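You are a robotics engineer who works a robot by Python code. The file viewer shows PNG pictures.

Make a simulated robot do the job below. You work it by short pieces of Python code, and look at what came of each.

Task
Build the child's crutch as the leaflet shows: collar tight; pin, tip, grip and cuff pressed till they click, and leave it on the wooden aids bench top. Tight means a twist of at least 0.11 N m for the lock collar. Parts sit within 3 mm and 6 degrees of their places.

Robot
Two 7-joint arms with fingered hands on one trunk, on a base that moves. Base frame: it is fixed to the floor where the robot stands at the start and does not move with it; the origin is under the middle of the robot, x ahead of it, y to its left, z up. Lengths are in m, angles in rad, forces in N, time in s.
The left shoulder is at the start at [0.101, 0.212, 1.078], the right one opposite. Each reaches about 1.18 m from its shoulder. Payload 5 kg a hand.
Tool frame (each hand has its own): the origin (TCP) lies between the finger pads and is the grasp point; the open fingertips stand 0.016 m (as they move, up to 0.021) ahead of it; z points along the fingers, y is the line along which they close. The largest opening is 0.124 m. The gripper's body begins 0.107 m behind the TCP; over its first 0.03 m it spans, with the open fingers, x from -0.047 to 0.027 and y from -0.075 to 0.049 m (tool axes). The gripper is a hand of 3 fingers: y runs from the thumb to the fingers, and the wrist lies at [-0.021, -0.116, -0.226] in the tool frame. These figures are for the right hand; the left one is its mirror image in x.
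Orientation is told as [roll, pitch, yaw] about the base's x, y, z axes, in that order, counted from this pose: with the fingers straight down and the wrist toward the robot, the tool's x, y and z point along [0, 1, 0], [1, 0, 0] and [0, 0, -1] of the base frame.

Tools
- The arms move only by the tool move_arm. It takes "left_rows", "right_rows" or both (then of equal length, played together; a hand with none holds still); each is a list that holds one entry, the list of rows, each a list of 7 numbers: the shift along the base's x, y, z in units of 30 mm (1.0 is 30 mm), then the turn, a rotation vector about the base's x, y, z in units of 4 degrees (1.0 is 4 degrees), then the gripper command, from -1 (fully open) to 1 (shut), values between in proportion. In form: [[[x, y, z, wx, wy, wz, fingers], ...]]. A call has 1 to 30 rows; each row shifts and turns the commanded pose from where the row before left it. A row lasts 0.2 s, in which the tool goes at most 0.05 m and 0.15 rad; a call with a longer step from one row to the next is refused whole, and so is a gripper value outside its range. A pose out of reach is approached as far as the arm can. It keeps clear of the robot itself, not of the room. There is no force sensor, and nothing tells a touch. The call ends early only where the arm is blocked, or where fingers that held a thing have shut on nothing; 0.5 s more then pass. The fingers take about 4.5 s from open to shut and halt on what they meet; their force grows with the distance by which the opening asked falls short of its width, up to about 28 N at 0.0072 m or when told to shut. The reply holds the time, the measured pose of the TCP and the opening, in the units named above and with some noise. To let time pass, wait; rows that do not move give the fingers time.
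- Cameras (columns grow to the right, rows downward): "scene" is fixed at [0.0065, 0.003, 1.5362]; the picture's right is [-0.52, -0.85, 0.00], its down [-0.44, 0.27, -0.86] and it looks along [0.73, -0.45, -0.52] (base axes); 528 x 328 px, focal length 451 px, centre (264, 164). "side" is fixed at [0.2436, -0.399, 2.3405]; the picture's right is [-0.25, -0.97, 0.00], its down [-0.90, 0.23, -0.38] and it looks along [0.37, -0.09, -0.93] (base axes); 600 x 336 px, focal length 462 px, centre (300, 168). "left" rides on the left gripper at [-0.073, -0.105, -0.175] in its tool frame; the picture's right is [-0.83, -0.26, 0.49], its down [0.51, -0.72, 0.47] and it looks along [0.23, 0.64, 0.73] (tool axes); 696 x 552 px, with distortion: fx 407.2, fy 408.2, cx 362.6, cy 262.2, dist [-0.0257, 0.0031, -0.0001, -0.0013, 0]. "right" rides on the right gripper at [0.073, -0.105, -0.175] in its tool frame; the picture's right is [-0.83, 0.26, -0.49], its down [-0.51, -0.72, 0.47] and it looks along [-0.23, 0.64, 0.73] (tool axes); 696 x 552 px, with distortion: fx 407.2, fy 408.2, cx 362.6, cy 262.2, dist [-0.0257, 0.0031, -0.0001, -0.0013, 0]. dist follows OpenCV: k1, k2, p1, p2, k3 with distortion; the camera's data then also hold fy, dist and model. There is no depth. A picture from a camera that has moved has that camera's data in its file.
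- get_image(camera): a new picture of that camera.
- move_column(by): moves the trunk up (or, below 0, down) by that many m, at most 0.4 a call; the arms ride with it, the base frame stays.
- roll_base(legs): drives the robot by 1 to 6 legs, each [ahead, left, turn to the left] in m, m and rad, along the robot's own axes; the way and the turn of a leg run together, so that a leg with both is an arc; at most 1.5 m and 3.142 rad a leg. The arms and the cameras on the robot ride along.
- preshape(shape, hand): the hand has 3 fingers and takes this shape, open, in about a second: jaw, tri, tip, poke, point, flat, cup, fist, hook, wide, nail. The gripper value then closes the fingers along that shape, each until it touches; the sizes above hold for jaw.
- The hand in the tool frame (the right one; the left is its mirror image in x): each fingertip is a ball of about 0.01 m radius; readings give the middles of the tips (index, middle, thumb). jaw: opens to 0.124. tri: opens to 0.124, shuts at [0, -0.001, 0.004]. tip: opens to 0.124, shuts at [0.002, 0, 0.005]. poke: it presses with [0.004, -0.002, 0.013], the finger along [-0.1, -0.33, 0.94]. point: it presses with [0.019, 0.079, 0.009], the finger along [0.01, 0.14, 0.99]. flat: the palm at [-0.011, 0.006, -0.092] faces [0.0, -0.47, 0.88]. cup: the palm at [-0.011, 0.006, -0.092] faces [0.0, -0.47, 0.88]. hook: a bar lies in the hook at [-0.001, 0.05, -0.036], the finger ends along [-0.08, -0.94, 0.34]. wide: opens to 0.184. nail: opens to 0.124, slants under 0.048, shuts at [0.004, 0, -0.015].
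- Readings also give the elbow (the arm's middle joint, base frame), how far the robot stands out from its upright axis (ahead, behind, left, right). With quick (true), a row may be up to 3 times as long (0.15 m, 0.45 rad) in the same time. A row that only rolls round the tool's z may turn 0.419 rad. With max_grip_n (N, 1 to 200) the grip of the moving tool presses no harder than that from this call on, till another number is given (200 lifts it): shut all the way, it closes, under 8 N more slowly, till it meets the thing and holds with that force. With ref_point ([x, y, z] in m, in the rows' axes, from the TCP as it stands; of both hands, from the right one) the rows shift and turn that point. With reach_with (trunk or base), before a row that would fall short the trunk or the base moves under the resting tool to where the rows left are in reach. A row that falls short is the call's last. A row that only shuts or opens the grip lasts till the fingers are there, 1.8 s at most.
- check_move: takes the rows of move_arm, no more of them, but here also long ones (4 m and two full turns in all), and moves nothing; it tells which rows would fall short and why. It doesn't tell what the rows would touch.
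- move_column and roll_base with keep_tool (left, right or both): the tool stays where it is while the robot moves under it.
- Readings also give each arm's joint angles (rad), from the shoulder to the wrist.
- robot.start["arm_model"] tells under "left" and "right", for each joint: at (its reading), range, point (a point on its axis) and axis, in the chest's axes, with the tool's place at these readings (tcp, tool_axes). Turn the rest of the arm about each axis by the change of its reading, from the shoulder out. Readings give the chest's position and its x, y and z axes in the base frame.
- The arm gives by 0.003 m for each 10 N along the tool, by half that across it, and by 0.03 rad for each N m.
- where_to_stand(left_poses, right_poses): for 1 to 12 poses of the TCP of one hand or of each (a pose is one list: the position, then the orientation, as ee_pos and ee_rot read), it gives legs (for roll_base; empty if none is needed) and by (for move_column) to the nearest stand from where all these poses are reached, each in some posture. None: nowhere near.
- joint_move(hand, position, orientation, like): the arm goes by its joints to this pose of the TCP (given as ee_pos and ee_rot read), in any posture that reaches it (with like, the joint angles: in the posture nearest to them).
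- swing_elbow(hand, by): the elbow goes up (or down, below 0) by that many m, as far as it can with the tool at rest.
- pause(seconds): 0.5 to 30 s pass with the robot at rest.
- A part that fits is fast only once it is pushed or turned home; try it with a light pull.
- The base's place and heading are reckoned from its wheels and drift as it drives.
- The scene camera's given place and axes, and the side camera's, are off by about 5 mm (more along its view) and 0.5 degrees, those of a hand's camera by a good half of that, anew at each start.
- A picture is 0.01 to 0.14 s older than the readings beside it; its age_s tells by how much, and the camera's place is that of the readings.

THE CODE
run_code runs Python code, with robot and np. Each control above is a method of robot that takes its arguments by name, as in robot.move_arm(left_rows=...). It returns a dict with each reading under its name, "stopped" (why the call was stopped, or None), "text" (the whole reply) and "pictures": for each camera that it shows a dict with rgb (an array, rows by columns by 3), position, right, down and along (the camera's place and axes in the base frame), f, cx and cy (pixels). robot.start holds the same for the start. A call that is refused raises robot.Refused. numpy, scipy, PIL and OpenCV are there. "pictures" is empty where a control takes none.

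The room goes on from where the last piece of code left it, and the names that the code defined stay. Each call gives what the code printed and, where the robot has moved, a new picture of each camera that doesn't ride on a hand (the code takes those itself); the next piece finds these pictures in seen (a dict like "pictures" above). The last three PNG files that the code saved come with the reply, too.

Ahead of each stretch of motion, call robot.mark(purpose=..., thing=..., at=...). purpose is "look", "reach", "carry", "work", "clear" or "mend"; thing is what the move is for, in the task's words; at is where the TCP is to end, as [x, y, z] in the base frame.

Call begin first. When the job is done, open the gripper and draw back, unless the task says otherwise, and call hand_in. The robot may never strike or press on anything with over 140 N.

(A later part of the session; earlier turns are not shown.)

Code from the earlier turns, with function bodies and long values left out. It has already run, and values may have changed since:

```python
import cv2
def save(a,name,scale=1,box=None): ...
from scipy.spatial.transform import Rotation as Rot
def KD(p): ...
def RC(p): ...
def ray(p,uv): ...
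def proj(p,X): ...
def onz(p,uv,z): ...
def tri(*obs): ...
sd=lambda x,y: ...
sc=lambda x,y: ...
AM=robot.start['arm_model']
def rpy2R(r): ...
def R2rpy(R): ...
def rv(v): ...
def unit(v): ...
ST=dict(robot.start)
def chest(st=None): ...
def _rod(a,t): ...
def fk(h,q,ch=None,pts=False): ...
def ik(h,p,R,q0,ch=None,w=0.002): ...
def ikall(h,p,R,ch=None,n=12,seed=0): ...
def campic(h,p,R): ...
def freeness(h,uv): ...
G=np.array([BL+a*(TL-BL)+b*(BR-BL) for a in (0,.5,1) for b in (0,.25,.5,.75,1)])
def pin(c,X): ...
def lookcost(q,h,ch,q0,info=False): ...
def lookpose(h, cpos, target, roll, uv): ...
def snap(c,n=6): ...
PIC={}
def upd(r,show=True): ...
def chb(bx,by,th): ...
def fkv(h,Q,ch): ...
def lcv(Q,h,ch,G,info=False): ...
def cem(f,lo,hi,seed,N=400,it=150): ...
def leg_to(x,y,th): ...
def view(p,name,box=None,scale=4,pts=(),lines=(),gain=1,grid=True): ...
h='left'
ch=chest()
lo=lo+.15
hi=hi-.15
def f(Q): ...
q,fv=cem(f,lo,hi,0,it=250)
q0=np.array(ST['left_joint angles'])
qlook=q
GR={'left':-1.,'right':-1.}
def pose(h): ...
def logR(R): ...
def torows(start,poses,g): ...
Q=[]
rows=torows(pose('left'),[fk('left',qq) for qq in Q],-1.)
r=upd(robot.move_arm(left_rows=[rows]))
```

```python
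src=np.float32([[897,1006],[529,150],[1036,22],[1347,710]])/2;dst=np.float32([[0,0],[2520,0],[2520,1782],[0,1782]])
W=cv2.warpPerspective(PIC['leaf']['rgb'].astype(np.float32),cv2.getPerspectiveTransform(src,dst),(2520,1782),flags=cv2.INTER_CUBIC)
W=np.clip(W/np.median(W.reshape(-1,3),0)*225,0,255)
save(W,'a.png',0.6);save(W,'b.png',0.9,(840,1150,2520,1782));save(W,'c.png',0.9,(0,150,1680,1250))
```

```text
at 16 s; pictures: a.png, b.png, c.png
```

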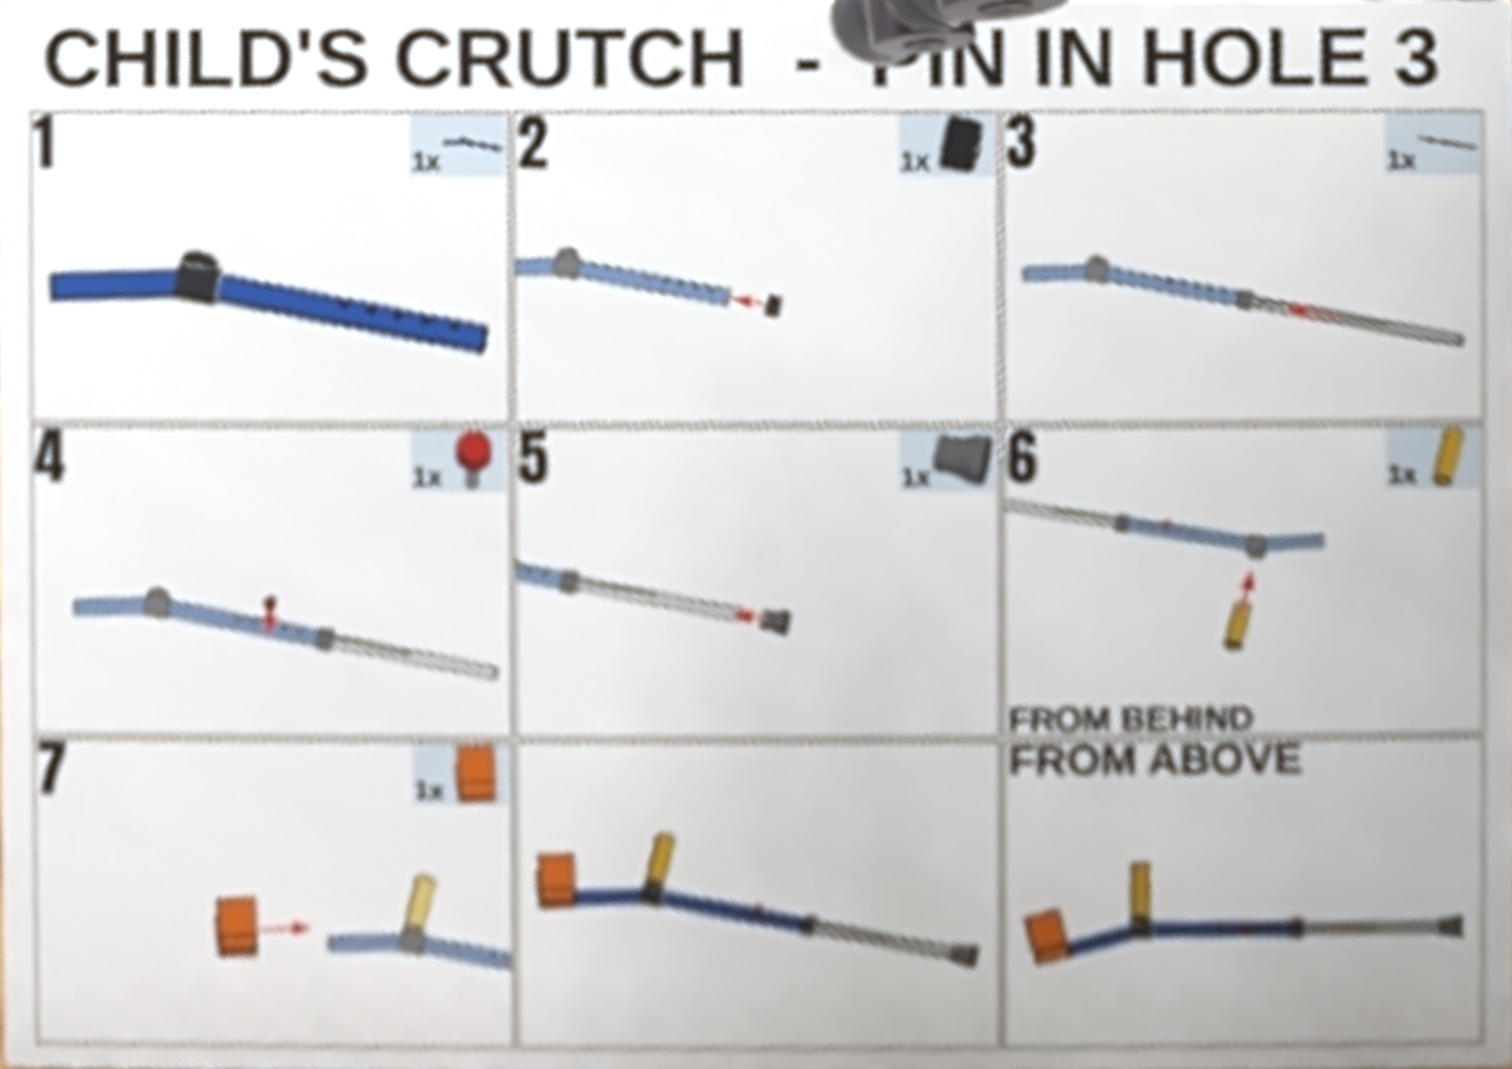

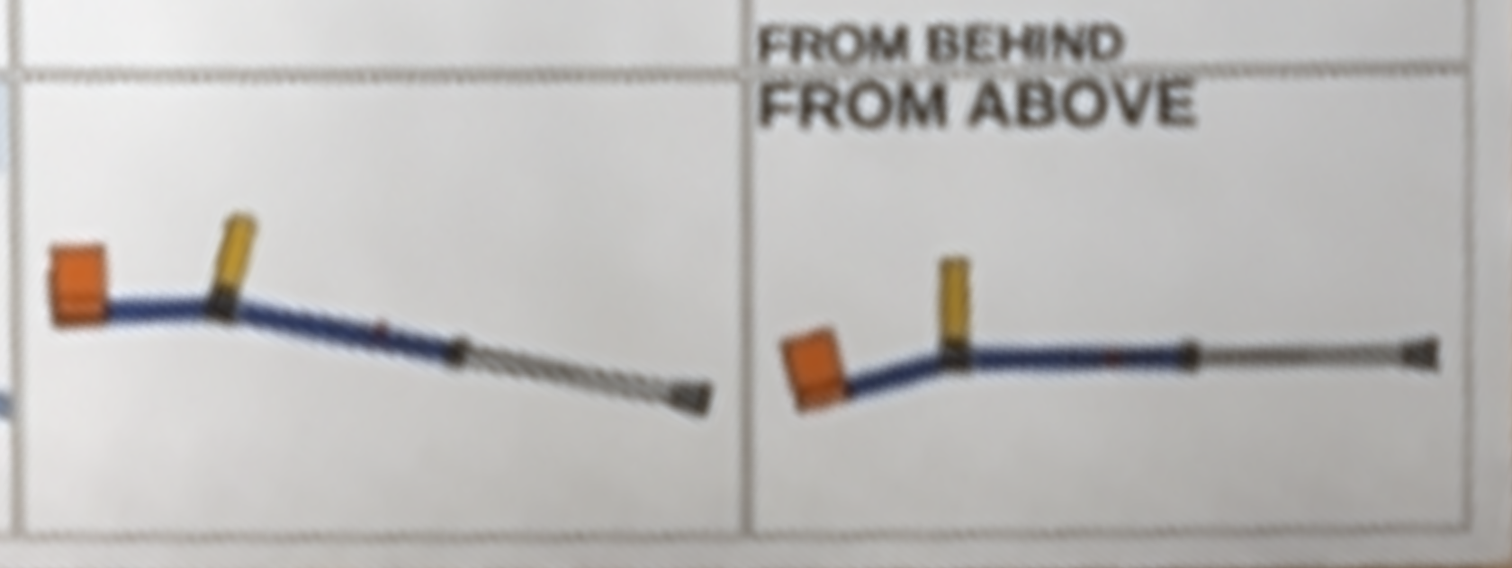

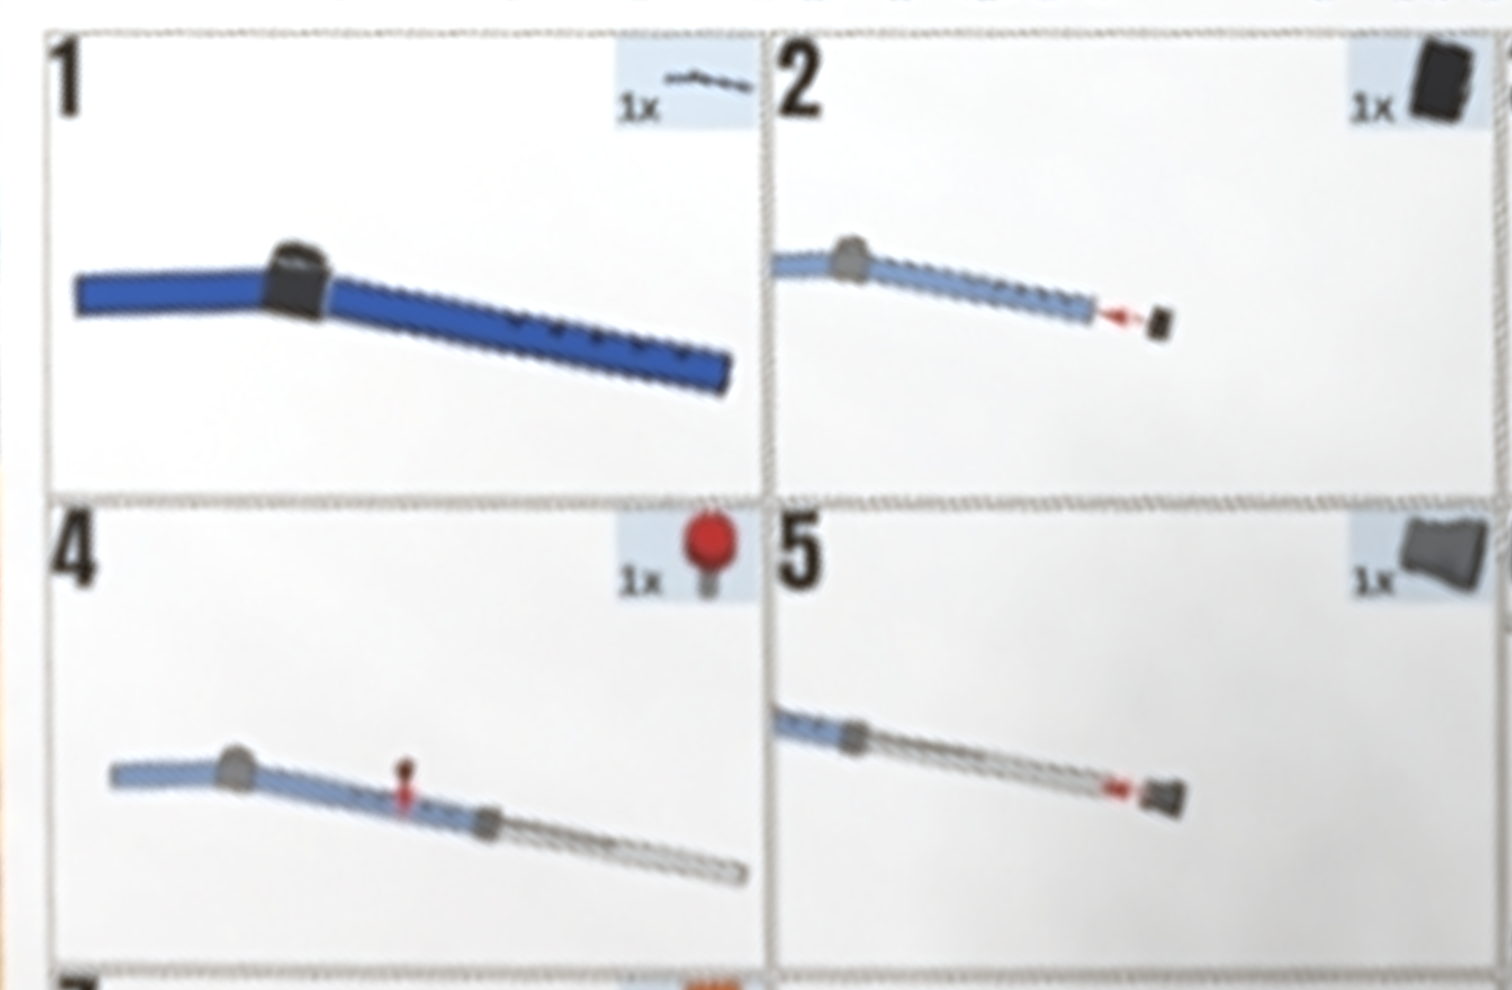

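```python
view(PIC['left0'],'a.png',(440,225,640,500),5)
view(PIC['right0'],'b.png',(140,100,350,300),6,gain=1.5)
view(PIC['scene3'],'c.png',(110,180,350,320),6,gain=1.3)
```

```text
at 16 s; pictures: a.png, b.png, c.png
```

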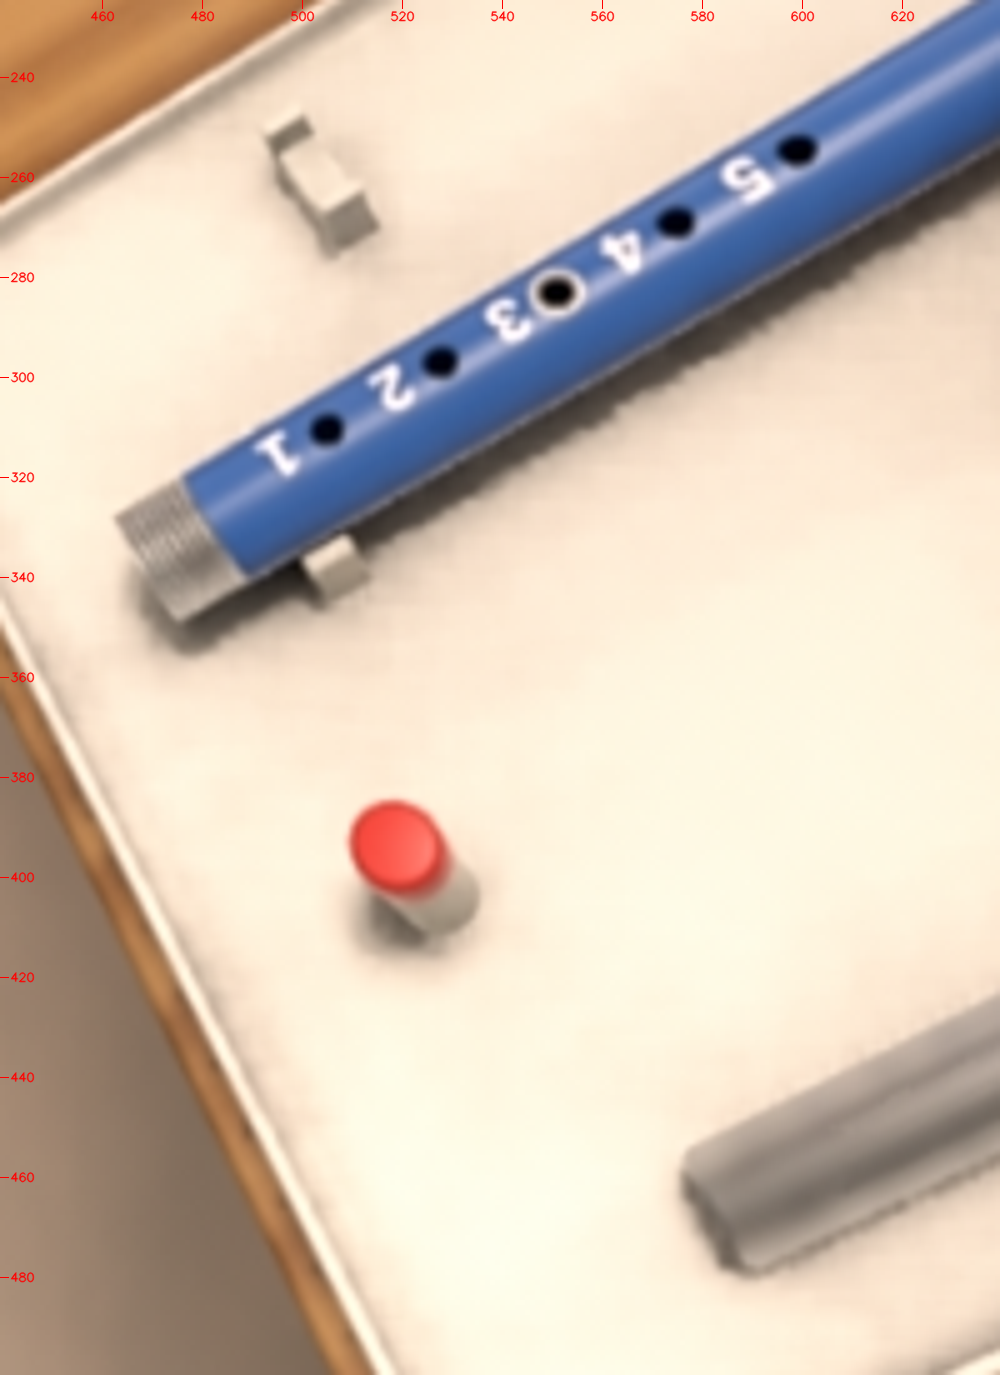

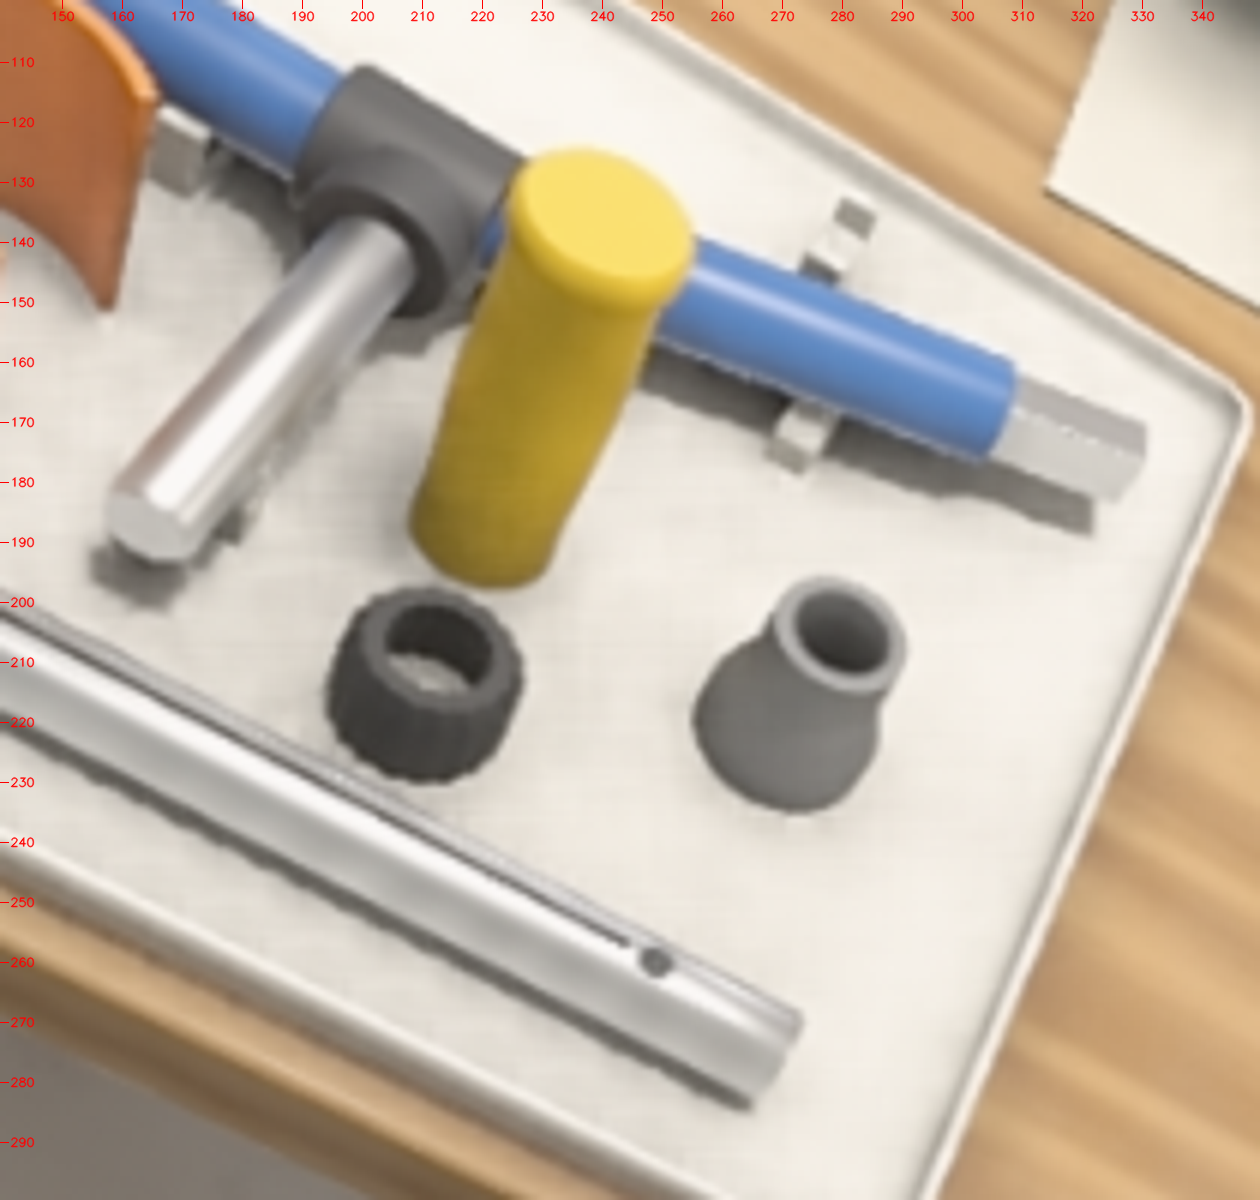

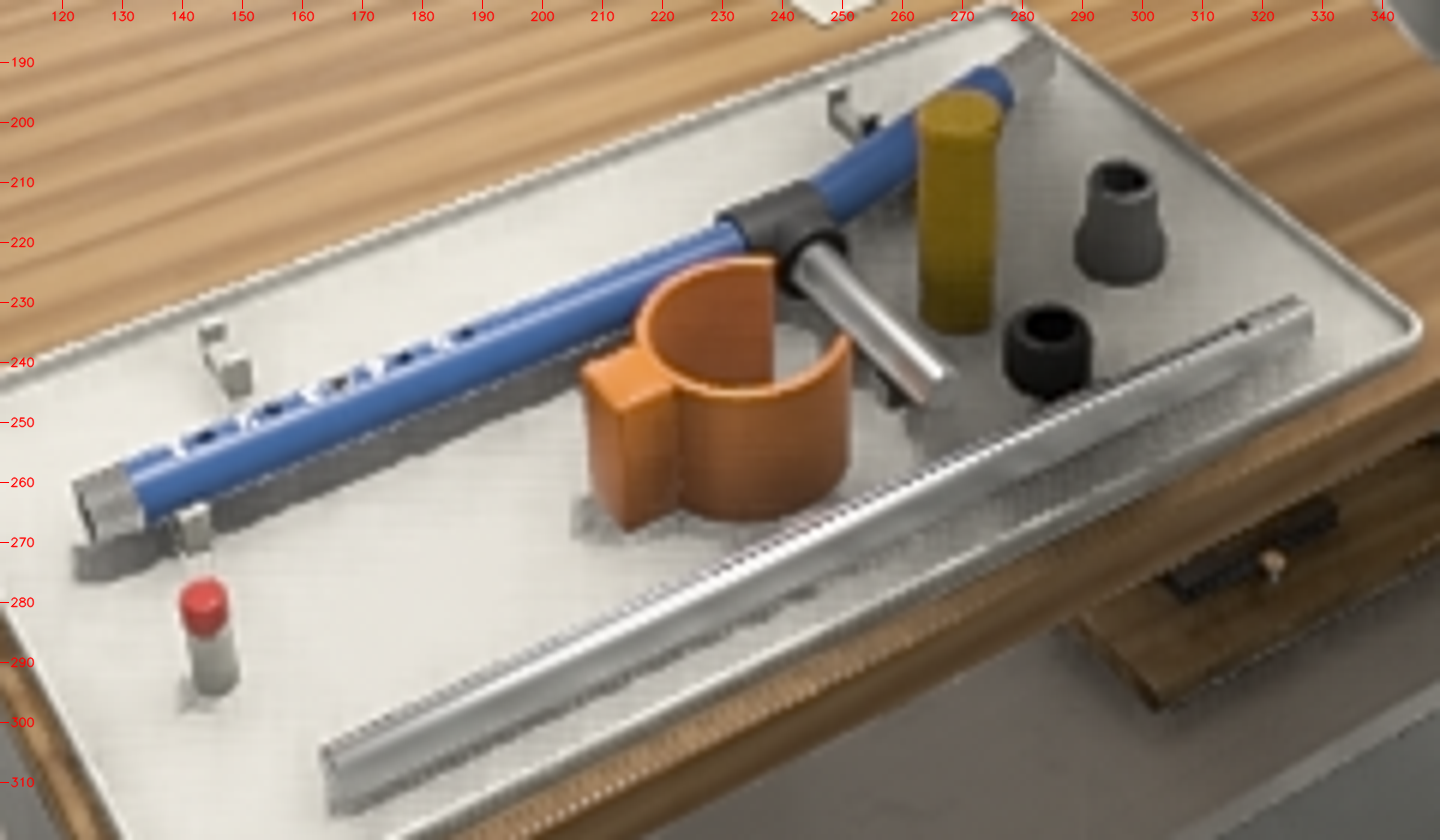

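```python
S3,L0,R0,D0=PIC['scene3'],PIC['left0'],PIC['right0'],PIC['side0']
def zz(box,s): return lambda x,y:(box[0]+(x+.5)/s-.5,box[1]+(y+.5)/s-.5)
a=zz((440,225),5);b=zz((140,100),6);c=zz((110,180),6)
for n,o in dict(
 thread_end=((L0,a(147,572)),(S3,c(87,510)),(D0,sd(190,725))),
 h1=((L0,a(326,429)),(S3,c(206,436))),h3=((L0,a(556,291)),(S3,c(339,383))),h5=((L0,a(797,149)),(S3,c(466,332))),
 stub_end=((R0,b(150,525)),(S3,c(940,393)),(D0,sd(556,755))),
 peg_top_near=((R0,b(1143,455)),(S3,c(1054,51))),
 junction=((R0,b(400,165)),(S3,c(778,222)),(D0,sd(517,632))),
 low_L=((L0,a(706,1220)),(S3,c(333,770)),(D0,sd(262,884))),
 low_R=((R0,b(782,1050)),(S3,c(1303,314)),(D0,sd(738,745))),
 low_hole=((R0,b(655,961)),(S3,c(1241,326))),
 tip_top=((R0,b(841,633)),(S3,c(1123,178))),collar_top=((R0,b(436,648)),(S3,c(1049,324))),grip_top=((R0,b(606,213)),(S3,c(958,108))),
 pin=((L0,a(395,846)),(S3,c(203,595))),
 cuff_far_bot=((R0,b(103,309)),(S3,c(772,385))),cuff_far_top=((R0,b(150,100)),(S3,c(773,260))),
 cuff_near_top=((R0,(139,141.5)),(S3,c(848,335))),
 cuff_blk1=((R0,(63,90)),(S3,c(623,411))),cuff_blk2=((R0,(80,77.5)),(S3,c(581,367))),
 ).items(): print(n,*tri(*o))
print(onz(S3,c(629,530),0.86))
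```

```text
thread_end [ 0.7333 -0.1111  0.8869] [1.1, 1.7, 1.4]
h1 [ 0.7354 -0.1539  0.8988] [0.5, 0.5]
h3 [ 0.738  -0.2024  0.8986] [0.1, 0.1]
h5 [ 0.7401 -0.251   0.8987] [0.8, 0.8]
stub_end [ 0.6385 -0.3927  0.8808] [1.2, 1.7, 2.5]
peg_top_near [ 0.7956 -0.5447  0.8872] [1.7, 1.7]
junction [ 0.7437 -0.3838  0.8918] [2.8, 1.5, 3.1]
low_L [ 0.598  -0.1438  0.8709] [2.4, 0.9, 3.0]
low_R [ 0.6132 -0.5395  0.8713] [0.5, 1.6, 1.9]
low_hole [ 0.6141 -0.5094  0.8772] [1.3, 1.3]
tip_top [ 0.6898 -0.5072  0.899 ] [0.9, 0.9]
collar_top [ 0.647  -0.4446  0.883 ] [1.3, 1.3]
grip_top [ 0.6951 -0.4339  0.9563] [1.0, 1.0]
pin [ 0.6629 -0.1285  0.8994] [0.6, 0.6]
cuff_far_bot [ 0.6923 -0.3511  0.8627] [0.9, 0.9]
cuff_far_top [ 0.6916 -0.3529  0.9216] [0.8, 0.8]
cuff_near_top [ 0.642  -0.3554  0.9215] [0.5, 0.5]
cuff_blk1 [ 0.6481 -0.2714  0.9212] [0.4, 0.4]
cuff_blk2 [ 0.6755 -0.2691  0.9208] [0.9, 0.9]
[ 0.6559 -0.2734  0.86  ]
at 16 s; pictures: none, as the robot has not moved
```

```python
def fkj(h,Q,CP,CR):
    m=AM[h];N=len(Q);R=np.broadcast_to(CR,(N,3,3)).copy();t=np.broadcast_to(CP,(N,3)).copy();pts=[];axs=[]
    for i in range(7):
        a=m['ax'][i];pts.append(R@m['pt'][i]+t);axs.append(R@a);K=np.array([[0,-a[2],a[1]],[a[2],0,-a[0]],[-a[1],a[0],0]]);th=(Q[:,i]-m['at'][i])[:,None,None]
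        Ri=np.eye(3)+np.sin(th)*K+(1-np.cos(th))*(K@K);ti=m['pt'][i]-Ri@m['pt'][i]
        t=np.einsum('nij,nj->ni',R,ti)+t;R=R@Ri
    return R@np.array(m['tcp'])+t,R@np.array(m['tool_axes']).T,np.stack(pts,1),np.stack(axs,1)
def ikv(h,Pt,Rt,Q,CP,CR,it=60,cen=0.05):
    lo,hi=np.array(AM[h]['range']).T;Q=np.array(Q,float)
    for k in range(it):
        p,R,pts,axs=fkj(h,Q,CP,CR)
        e=np.concatenate([Pt-p,0.3*Rot.from_matrix(Rt@R.transpose(0,2,1)).as_rotvec()],1)
        J=np.concatenate([np.cross(axs,p[:,None]-pts),0.3*axs],2).transpose(0,2,1)
        Ji=J.transpose(0,2,1)@np.linalg.inv(J@J.transpose(0,2,1)+1e-4*np.eye(6))
        g=np.clip(cen*(1/(Q-lo+.15)**2-1/(hi-Q+.15)**2),-.2,.2)*(k<it-4)
        dq=np.einsum('nij,nj->ni',Ji,e)+g-np.einsum('nij,nj->ni',Ji@J,g)
        dq/=np.maximum(1,np.abs(dq).max(1,keepdims=True)/0.4);Q=np.clip(Q+dq,lo,hi)
    err=np.linalg.norm(e,axis=1);mar=np.minimum(Q-lo,hi-Q).min(1)
    return Q,np.where(err<0.002,mar,-err*10)
def chestat(x,y,th,col):
    k=col/0.2;Rz=rv([0,0,th]);return Rz@np.array([0.0851-0.04*k,0,1.0905+0.1943*k])+[x,y,0],Rz@rv([0,0.638-0.221*k,0])
def Rzy(z,y):
    z=unit(z);y=unit(np.array(y,float)-z*np.dot(y,z));return np.array([np.cross(y,z),y,z]).T
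u=unit([0.048,-0.9988,0]);w=np.array([-u[1],u[0],0]);ez=np.array([0,0,1.])
D=np.radians
KP={'left':dict(colpick=([.647,-.4446,.876],Rzy(-ez,u)),lowpick=([.603,-.28,.874],Rzy(-ez,w)),lowins=([.72,.17,.892],Rzy(-ez,w)),pin=([.738,-.2,.92],Rzy(-ez,u)),hold=([.742,-.3,.892],Rzy(-ez,w)),
   tipA=([.69,-.507,.885],Rzy([.87,0,-.5],[0,1,0])),tipB=([.69,-.507,.885],Rzy([.87,0,-.5],[0,-1,0])),tipinsA=([.72,.2,.887],Rzy([0,.5,-.87],[1,0,0])),tipinsB=([.72,.2,.887],Rzy([.87,.5,0],[0,0,-1])),
   **{'scr%d'%a:([.78,-.1,.96],rv(u*D(a))@Rzy(u,-ez)) for a in (-135,-90,-45,0,45,90,135)}),
 'right':dict(hold=([.743,-.31,.892],Rzy(-ez,w)),grippick=([.695,-.434,.94],Rzy(-ez,-u)),gripins=([.55,-.4,.93],Rzy(w,-u)),cuffpick=([.662,-.283,.91],Rzy(-ez,w)),cuffins=([.83,-.62,.98],Rzy([-.3,.95,0],-ez)))}
B=[(x,y,th,col) for x in (-.05,.05,.15) for y in (-.4,-.25,-.1) for th in (-.3,0,.3) for col in (0,.1,.2)]
CPs=np.array([chestat(*b)[0] for b in B]);CRs=np.array([chestat(*b)[1] for b in B])
M=[];names=[];QS={}
for h in KP:
    sg=1 if h=='left' else -1
    for k,(p,R) in KP[h].items():
        best=np.full(len(B),-9.);bq=np.zeros((len(B),7))
        for q5 in (0.5,1.6,2.5):
          for q7 in (-1.5,1.5):
            Q,m=ikv(h,np.array(p),R,np.tile([1.2,.8,-1.0*sg,1.6,q5,-1.3,q7],(len(B),1)),CPs,CRs);i=m>best;best[i]=m[i];bq[i]=Q[i]
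        M.append(best);names.append(h[0]+'.'+k);QS[names[-1]]=bq
M=np.array(M).T
use=[i for i,n in enumerate(names) if 'tip' not in n]
sc_=np.sort(M[:,use],1)[:,:5].mean(1)
print(names)
for i in np.argsort(-sc_)[:14]: print(B[i],' '.join('%.2f'%v for v in M[i]))
i=np.argmax(sc_)
for n in names: print(n,QS[n][i].round(2))
```

```text
['l.colpick', 'l.lowpick', 'l.lowins', 'l.pin', 'l.hold', 'l.tipA', 'l.tipB', 'l.tipinsA', 'l.tipinsB', 'l.scr-135', 'l.scr-90', 'l.scr-45', 'l.scr0', 'l.scr45', 'l.scr90', 'l.scr135', 'r.hold', 'r.grippick', 'r.gripins', 'r.cuffpick', 'r.cuffins']
(0.05, -0.25, 0, 0.2) 0.75 0.28 0.52 0.79 0.48 -0.08 0.60 0.47 0.40 0.14 -0.07 0.45 0.84 0.72 0.80 1.07 0.50 0.70 0.10 0.31 0.20
(0.05, -0.25, -0.3, 0.2) 0.58 0.13 0.42 0.62 0.43 -0.14 0.44 0.36 0.29 0.21 0.09 0.51 0.74 0.60 0.68 0.93 0.60 0.69 0.19 0.47 -0.03
(0.15, -0.25, 0, 0.2) 0.52 0.10 0.30 0.51 0.37 -0.54 0.43 0.24 0.20 0.31 0.09 0.53 0.61 0.48 0.56 0.81 0.26 0.43 -0.05 0.09 0.36
(0.15, -0.1, 0, 0.2) 0.48 0.17 0.18 0.60 0.39 -2.00 0.32 0.19 0.17 0.53 0.08 0.41 0.55 0.42 0.50 0.75 0.22 0.55 0.13 0.02 0.07
(0.05, -0.1, 0, 0.2) 0.45 0.36 0.41 0.85 0.46 -1.94 0.34 0.39 0.36 0.35 -0.04 0.46 0.78 0.66 0.74 1.00 0.46 0.62 0.21 0.25 -0.34
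(0.15, -0.25, -0.3, 0.2) 0.36 -0.15 0.22 0.35 0.22 -0.13 0.30 0.15 0.12 0.34 0.03 0.48 0.44 0.38 0.47 0.70 0.42 0.60 0.05 0.24 0.28
(0.05, -0.25, -0.3, 0.1) 0.47 0.01 0.33 0.53 0.32 -0.11 0.30 0.25 0.14 0.34 -0.04 0.42 0.63 0.46 0.50 0.72 0.57 0.64 -0.05 0.39 0.07
(0.15, -0.1, -0.3, 0.2) 0.61 0.08 0.06 0.42 0.36 -0.40 0.55 0.06 0.06 0.58 0.12 0.43 0.40 0.29 0.38 0.62 0.37 0.63 0.17 0.17 -0.15
(0.05, -0.1, -0.3, 0.2) 0.80 0.27 0.28 0.68 0.42 -0.13 0.61 0.28 0.24 0.44 0.06 0.46 0.66 0.52 0.60 0.85 0.64 0.59 0.28 0.41 -0.64
(0.05, -0.1, -0.3, 0.1) 0.71 0.25 0.18 0.59 0.40 -0.14 0.59 0.16 0.07 0.57 0.16 0.35 0.54 0.37 0.42 0.64 0.53 0.53 0.11 0.32 -0.55
(0.05, -0.1, 0, 0.1) 0.46 0.38 0.31 0.78 0.47 -1.91 0.33 0.31 0.21 0.52 0.16 0.35 0.64 0.52 0.55 0.78 0.36 0.55 0.04 0.15 -0.52
(-0.05, -0.1, 0, 0.1) 0.41 0.43 0.57 0.76 0.53 -1.98 0.34 0.40 0.37 0.28 0.01 0.43 0.78 0.80 0.83 1.03 0.63 0.50 0.19 0.40 -0.83
(-0.05, -0.1, -0.3, 0.1) 0.79 0.38 0.43 0.77 0.56 0.00 0.66 0.39 0.30 0.40 0.04 0.39 0.74 0.63 0.67 0.90 0.69 0.48 0.29 0.58 -1.11
(0.05, -0.1, 0.3, 0.1) 0.11 0.27 0.47 0.50 0.23 -3.59 0.04 0.39 0.31 0.25 0.08 0.39 0.71 0.70 0.73 0.83 0.22 0.54 0.02 0.01 -0.26
l.colpick [ 1.49  0.35 -1.35  1.75  1.26 -1.06 -0.23]
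l.lowpick [ 1.61  0.54 -1.64  2.23  0.52 -1.67  1.72]
l.lowins [ 0.8   1.19 -0.52  1.99  0.8  -1.11  0.71]
l.pin [ 1.46  0.69 -1.11  1.72  1.57 -1.2  -0.66]
l.hold [ 1.63  0.47 -1.5   1.91  0.59 -1.52  1.48]
l.tipA [ 1.87 -0.39 -2.15  1.39  0.93 -2.01 -2.48]
l.tipB [ 1.08  0.21 -1.25  1.92 -0.06 -0.99 -0.4 ]
l.tipinsA [ 0.9   1.09 -0.68  2.04  0.35 -1.44  0.57]
l.tipinsB [ 0.9   1.14 -0.96  2.12  0.08 -1.35 -1.55]
l.scr-135 [ 1.28  0.57 -0.99  0.89 -0.16  1.87  0.54]
l.scr-90 [ 1.35  0.61 -0.96  0.99  2.56 -1.91  3.  ]
l.scr-45 [ 1.41  0.8  -1.09  1.31  2.31 -1.56  2.41]
l.scr0 [ 1.18  0.9  -0.84  1.63  1.92 -1.16  2.  ]
l.scr45 [ 1.18  1.05 -1.06  1.79 -1.17  0.47 -1.82]
l.scr90 [ 1.25  1.05 -1.33  1.72  0.66  0.39  2.03]
l.scr135 [ 0.97  0.82 -0.92  1.45  0.29  0.87  1.62]
r.hold [ 1.31  0.65 -1.11  2.01  0.51 -1.5   1.09]
r.grippick [ 1.38  0.93 -1.    1.81  1.74 -1.29 -0.9 ]
r.gripins [-0.09  0.79 -0.23  2.41  0.56 -0.05 -1.62]
r.cuffpick [ 1.25  0.63 -1.1   2.2   0.46 -1.66  1.18]
r.cuffins [ 1.54  0.8  -1.04  0.82  2.09 -1.81  1.29]
at 16 s; pictures: none, as the robot has not moved
```

```python
from scipy.spatial.transform import RotationSpline,Slerp
from scipy.interpolate import PchipInterpolator
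def path(wps,v=0.035,wv=0.11,n=None,ease=True):
    Ps=np.array([w_[0] for w_ in wps],float);Rs=Rot.from_matrix([w_[1] for w_ in wps])
    d=[max(np.linalg.norm(Ps[i+1]-Ps[i])/v,(Rs[i+1]*Rs[i].inv()).magnitude()/wv,1e-3) for i in range(len(Ps)-1)]
    T=np.r_[0,np.cumsum(d)];fp=PchipInterpolator(T,Ps);fr=RotationSpline(T,Rs) if len(Ps)>2 else Slerp(T,Rs)
    t=np.linspace(0,T[-1],400);pp=fp(t);rr=fr(t)
    c=np.r_[0,np.cumsum(np.maximum(np.maximum(np.linalg.norm(np.diff(pp,axis=0),axis=1)/v,(rr[1:]*rr[:-1].inv()).magnitude()/wv),1e-9))]
    n=n or int(np.ceil(c[-1]+(1.4 if ease else 0)))
    wt=np.ones(n)
    if ease and n>=4: wt[0]=wt[-1]=.45;wt[1]=wt[-2]=.85
    s=np.minimum(np.interp(np.cumsum(wt)/wt.sum()*c[-1],c,t),T[-1])
    return [(fp(x),fr(x).as_matrix()) for x in s]
def mkrows(L=None,R=None,gl=None,gr=None,start=None):
    n=max(len(L or []),len(R or []));kw={}
    for h,ps,g in (('left',L,gl),('right',R,gr)):
        if ps:
            g=GR[h] if g is None else g
            g=[g]*n if np.isscalar(g) else list(g)+[g[-1]]*(n-len(g))
            kw[h+'_rows']=[torows((start or {}).get(h) or pose(h),list(ps)+[ps[-1]]*(n-len(ps)),g)]
    return kw
def brief(hs=('left','right')):
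    print('t',ST['t'],'stopped:',ST['stopped'])
    for h in hs: print(h,ST[h+'_ee_pos'],ST[h+'_ee_rot'],'w',ST[h+'_gripper_width'],'q',ST[h+'_joint angles'],'elb',ST[h+'_elbow'])
STD=set(robot.start.keys())
def run(kw,show=True,**opt):
    r=upd(robot.move_arm(**kw,**opt),False)
    for h in ('left','right'):
        if h+'_rows' in kw: GR[h]=kw[h+'_rows'][0][-1][6]
    if show:
        brief([h for h in ('left','right') if h+'_rows' in kw])
    for k in r:
        if k not in STD and (show or 'allow' not in k): print(k,':',r[k])
    if r['stopped']: raise RuntimeError(r['stopped'])
    return r
def chk(kw):
    t=robot.check_move(**kw)['text'];print(t.split('\nleft fingertips')[0].split('\nright fingertips')[0]);return t.startswith('every row')
def shot(name,cams=('left','right'),n=4):
    for c in cams:
        p=snap(c,n)
        if c in GR: p['tool']=pose(c);p['tips']=ST[c+'_fingertips']
        p['tools']={h:pose(h) for h in GR}
        PIC[c+name]=p
def loc2w(p,R,b=None):
    x,y,t=b or ST['robot x, y, heading'];Rz=rv([0,0,t]);return Rz@np.array(p)+[x,y,0],Rz@R
wL=[pose('left'),fk('left',Q[18]),fk('left',Q[12]),loc2w([0.67,-0.05,1.23],rpy2R([0.05,0.15,0.2])),loc2w([0.627,-0.2,1.12],rpy2R([0,0,-1.52]))]
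pL=path(wL,wv=0.135);print(len(pL))
pR=path([pose('right'),loc2w([0.58,-0.53,1.08],rpy2R([0,0,0.8]))],n=len(pL)-12)
for p,R in pL[::3]: print(p,R2rpy(R))
chk(mkrows(pL[:30],pR))
```

```text
45
[ 1.0687 -0.7201  1.2345] [0.6059 0.5424 2.1374]
[ 1.0688 -0.7477  1.2891] [0.5836 0.8031 1.8407]
[ 1.0689 -0.7635  1.3282] [0.3805 1.0419 1.3729]
[ 1.0692 -0.7719  1.3569] [-0.1664  1.1798  0.5814]
[ 1.0721 -0.7688  1.3731] [-1.0014  1.1873 -0.3975]
[ 1.1042 -0.67    1.3578] [-1.2704  1.2778 -0.5628]
[ 1.057  -0.6794  1.3204] [-0.693   1.2331  0.0291]
[ 0.9711 -0.7353  1.2979] [-0.3909  0.9682  0.1723]
[ 0.8852 -0.7921  1.2776] [-0.2367  0.684   0.1097]
[ 0.8008 -0.8492  1.2559] [-0.0985  0.3982 -0.0549]
[ 0.736  -0.8963  1.2324] [ 0.0383  0.1666 -0.3205]
[ 0.6958 -0.9296  1.2065] [ 0.1223  0.0585 -0.6888]
[ 0.6597 -0.9595  1.1806] [ 0.1119  0.046  -1.0927]
[ 0.6331 -0.9831  1.1558] [ 0.0489  0.0435 -1.4953]
[ 0.6184 -0.9999  1.131 ] [-0.0001  0.0163 -1.8974]
Traceback (most recent call last):
  File "code23", line 51, in <module>
    chk(mkrows(pL[:30],pR))
    ~~~^^^^^^^^^^^^^^^^^^^^
  File "code23", line 38, in chk
    t=robot.check_move(**kw)['text'];print(t.split('\nleft fingertips')[0].split('\nright fingertips')[0]);return t.startswith('every row')
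      ~~~~~~~~~~~~~~~~^^^^^^
Refused: the rows must be a list of 1 to 30 entries
at 16 s; pictures: none, as the robot has not moved
```

```python
def PR(p,r): return np.array(p,float),rpy2R(r)
wL=[pose('left'),PR([0.95,-0.798,1.252],[0.4,0.5,1.40]),PR([0.82,-0.875,1.26],[0.15,0.3,0.35]),loc2w([0.66,-0.08,1.22],rpy2R([0.03,0.08,-0.2])),loc2w([0.627,-0.2,1.12],rpy2R([0,0,-1.52]))]
pL=path(wL,wv=0.135);print(len(pL))
pR=path([pose('right'),loc2w([0.58,-0.56,1.08],rpy2R([0,0,0.8]))],n=min(30,len(pL)))
for p,R in pL[::3]: print(p,R2rpy(R))
kw=mkrows(pL[:30],pR);chk(kw)
```

```text
32
[ 1.0575 -0.7219  1.2263] [0.5827 0.5044 2.1094]
[ 0.9903 -0.7708  1.245 ] [0.4753 0.5154 1.6841]
[ 0.9284 -0.8118  1.254 ] [0.3559 0.4822 1.2373]
[ 0.8737 -0.8459  1.2582] [0.2445 0.4064 0.8045]
[ 0.8245 -0.8729  1.26  ] [0.1571 0.3095 0.3894]
[ 0.7793 -0.8912  1.2537] [ 0.0928  0.2138 -0.0156]
[ 0.738  -0.9057  1.2368] [ 0.0505  0.131  -0.4169]
[ 0.7022 -0.9233  1.2166] [ 0.0271  0.0724 -0.8189]
[ 0.6706 -0.946   1.1919] [ 0.0135  0.042  -1.2229]
[ 0.6425 -0.9722  1.1606] [ 0.0022  0.024  -1.6275]
[ 0.6199 -1.0001  1.1259] [-0.001   0.0039 -2.0114]
every row is in reach
at 16 s; pictures: scene, side
```

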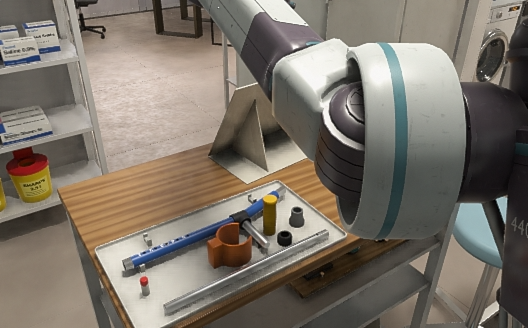

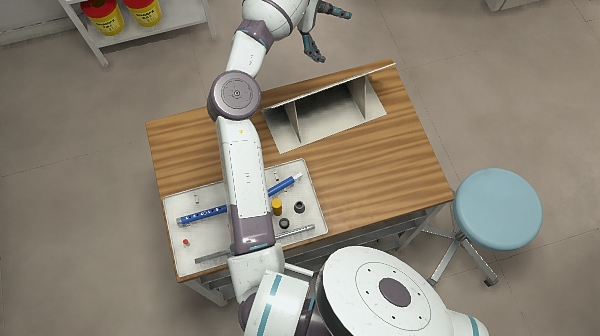

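```python
gw=lambda wd:float(1-2*wd/0.124)
PIC['leaf']['tool']=pose('left');PIC['leaf']['tips']=ST['left_fingertips']
robot.mark(purpose='reach',thing='lock collar',at=[0.647,-0.42,1.12])
k=13
run(mkrows(pL[:k],pR[:k]),show=False);shot('4',('left',))
run(mkrows(pL[k:],pR[k:],gw(0.046),gw(0.044)));shot('5')
r=upd(robot.roll_base(legs=[leg_to(0.02,-0.22,0)]),False);brief();print(ST['robot x, y, heading'])
shot('6',('left','right','scene','side'))
def both(n,name='a.png',s=1): save(np.hstack([PIC['left'+n]['rgb'],PIC['right'+n]['rgb']]),name,s)
both('6')
```

```text
t 23.4 stopped: None
left [0.6184, -1.0077, 1.1189] [0.0, 0.002, -2.067] w 0.0462 q [2.15, 0.351, -1.627, 1.721, 1.836, -0.913, -0.187] elb [0.8075, -0.4869, 1.3467]
right [0.3868, -1.2879, 1.0806] [0.006, 0.003, 0.25] w 0.042 q [0.543, 1.199, 0.293, 1.77, 1.663, -1.529, -0.621] elb [-0.0583, -1.1281, 1.1156]
left joints allow a turn about the tool's z of : [2.793, -3.491]
right joints allow a turn about the tool's z of : [2.094, -2.443]
t 26.5 stopped: None
left [0.6544, -0.4197, 1.1194] [-0.002, 0.003, -1.515] w 0.0462 q [2.15, 0.349, -1.625, 1.719, 1.836, -0.915, -0.188] elb [0.5406, 0.1219, 1.3514]
right [0.6042, -0.7788, 1.0815] [0.002, -0.002, 0.802] w 0.042 q [0.538, 1.196, 0.3, 1.773, 1.662, -1.527, -0.623] elb [0.1412, -0.8767, 1.1152]
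[0.0227, -0.2195, -0.0]
at 27 s; pictures: scene, side, a.png
```

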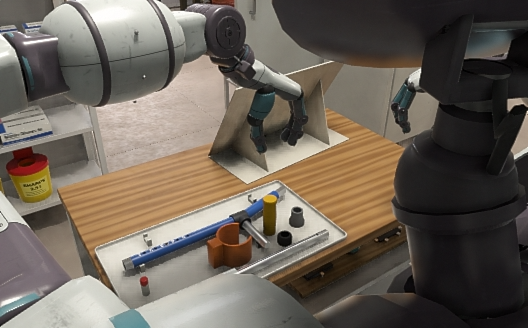

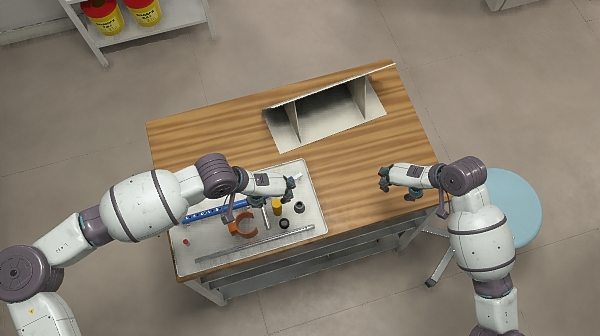

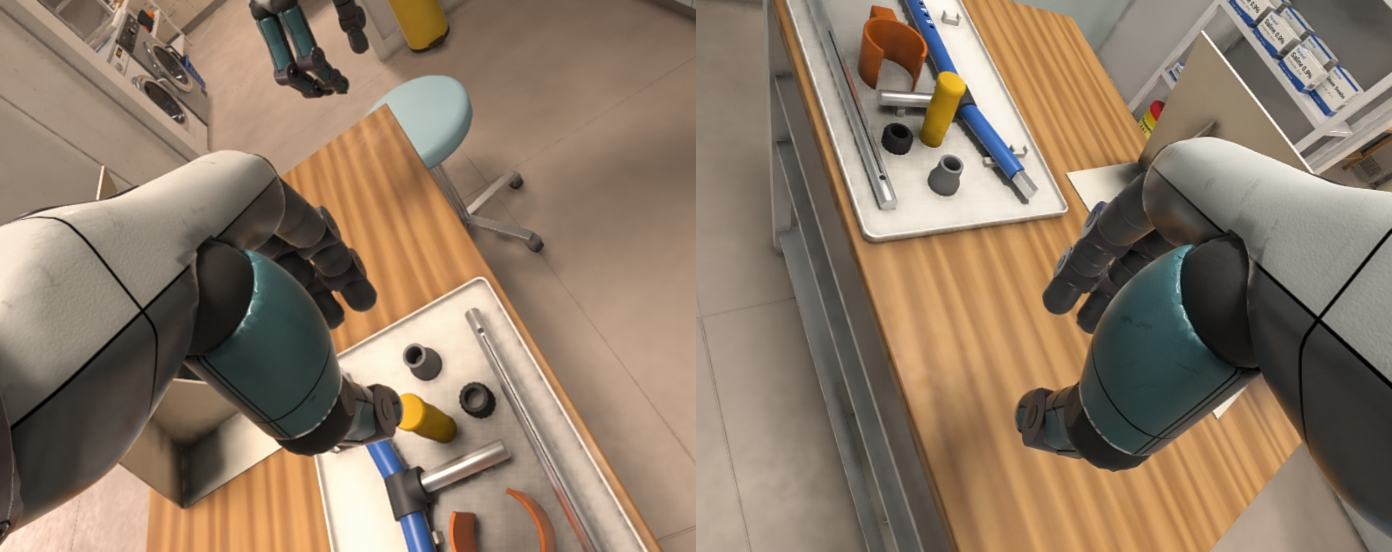

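```python
view(PIC['left6'],'a.png',(360,290,600,552),5,gain=1.5)
view(PIC['right6'],'b.png',(110,0,390,245),5,gain=1.4)
view(PIC['right1'],'c.png',(0,80,345,365),4,gain=1.2)
```

```text
at 27 s; pictures: a.png, b.png, c.png
```

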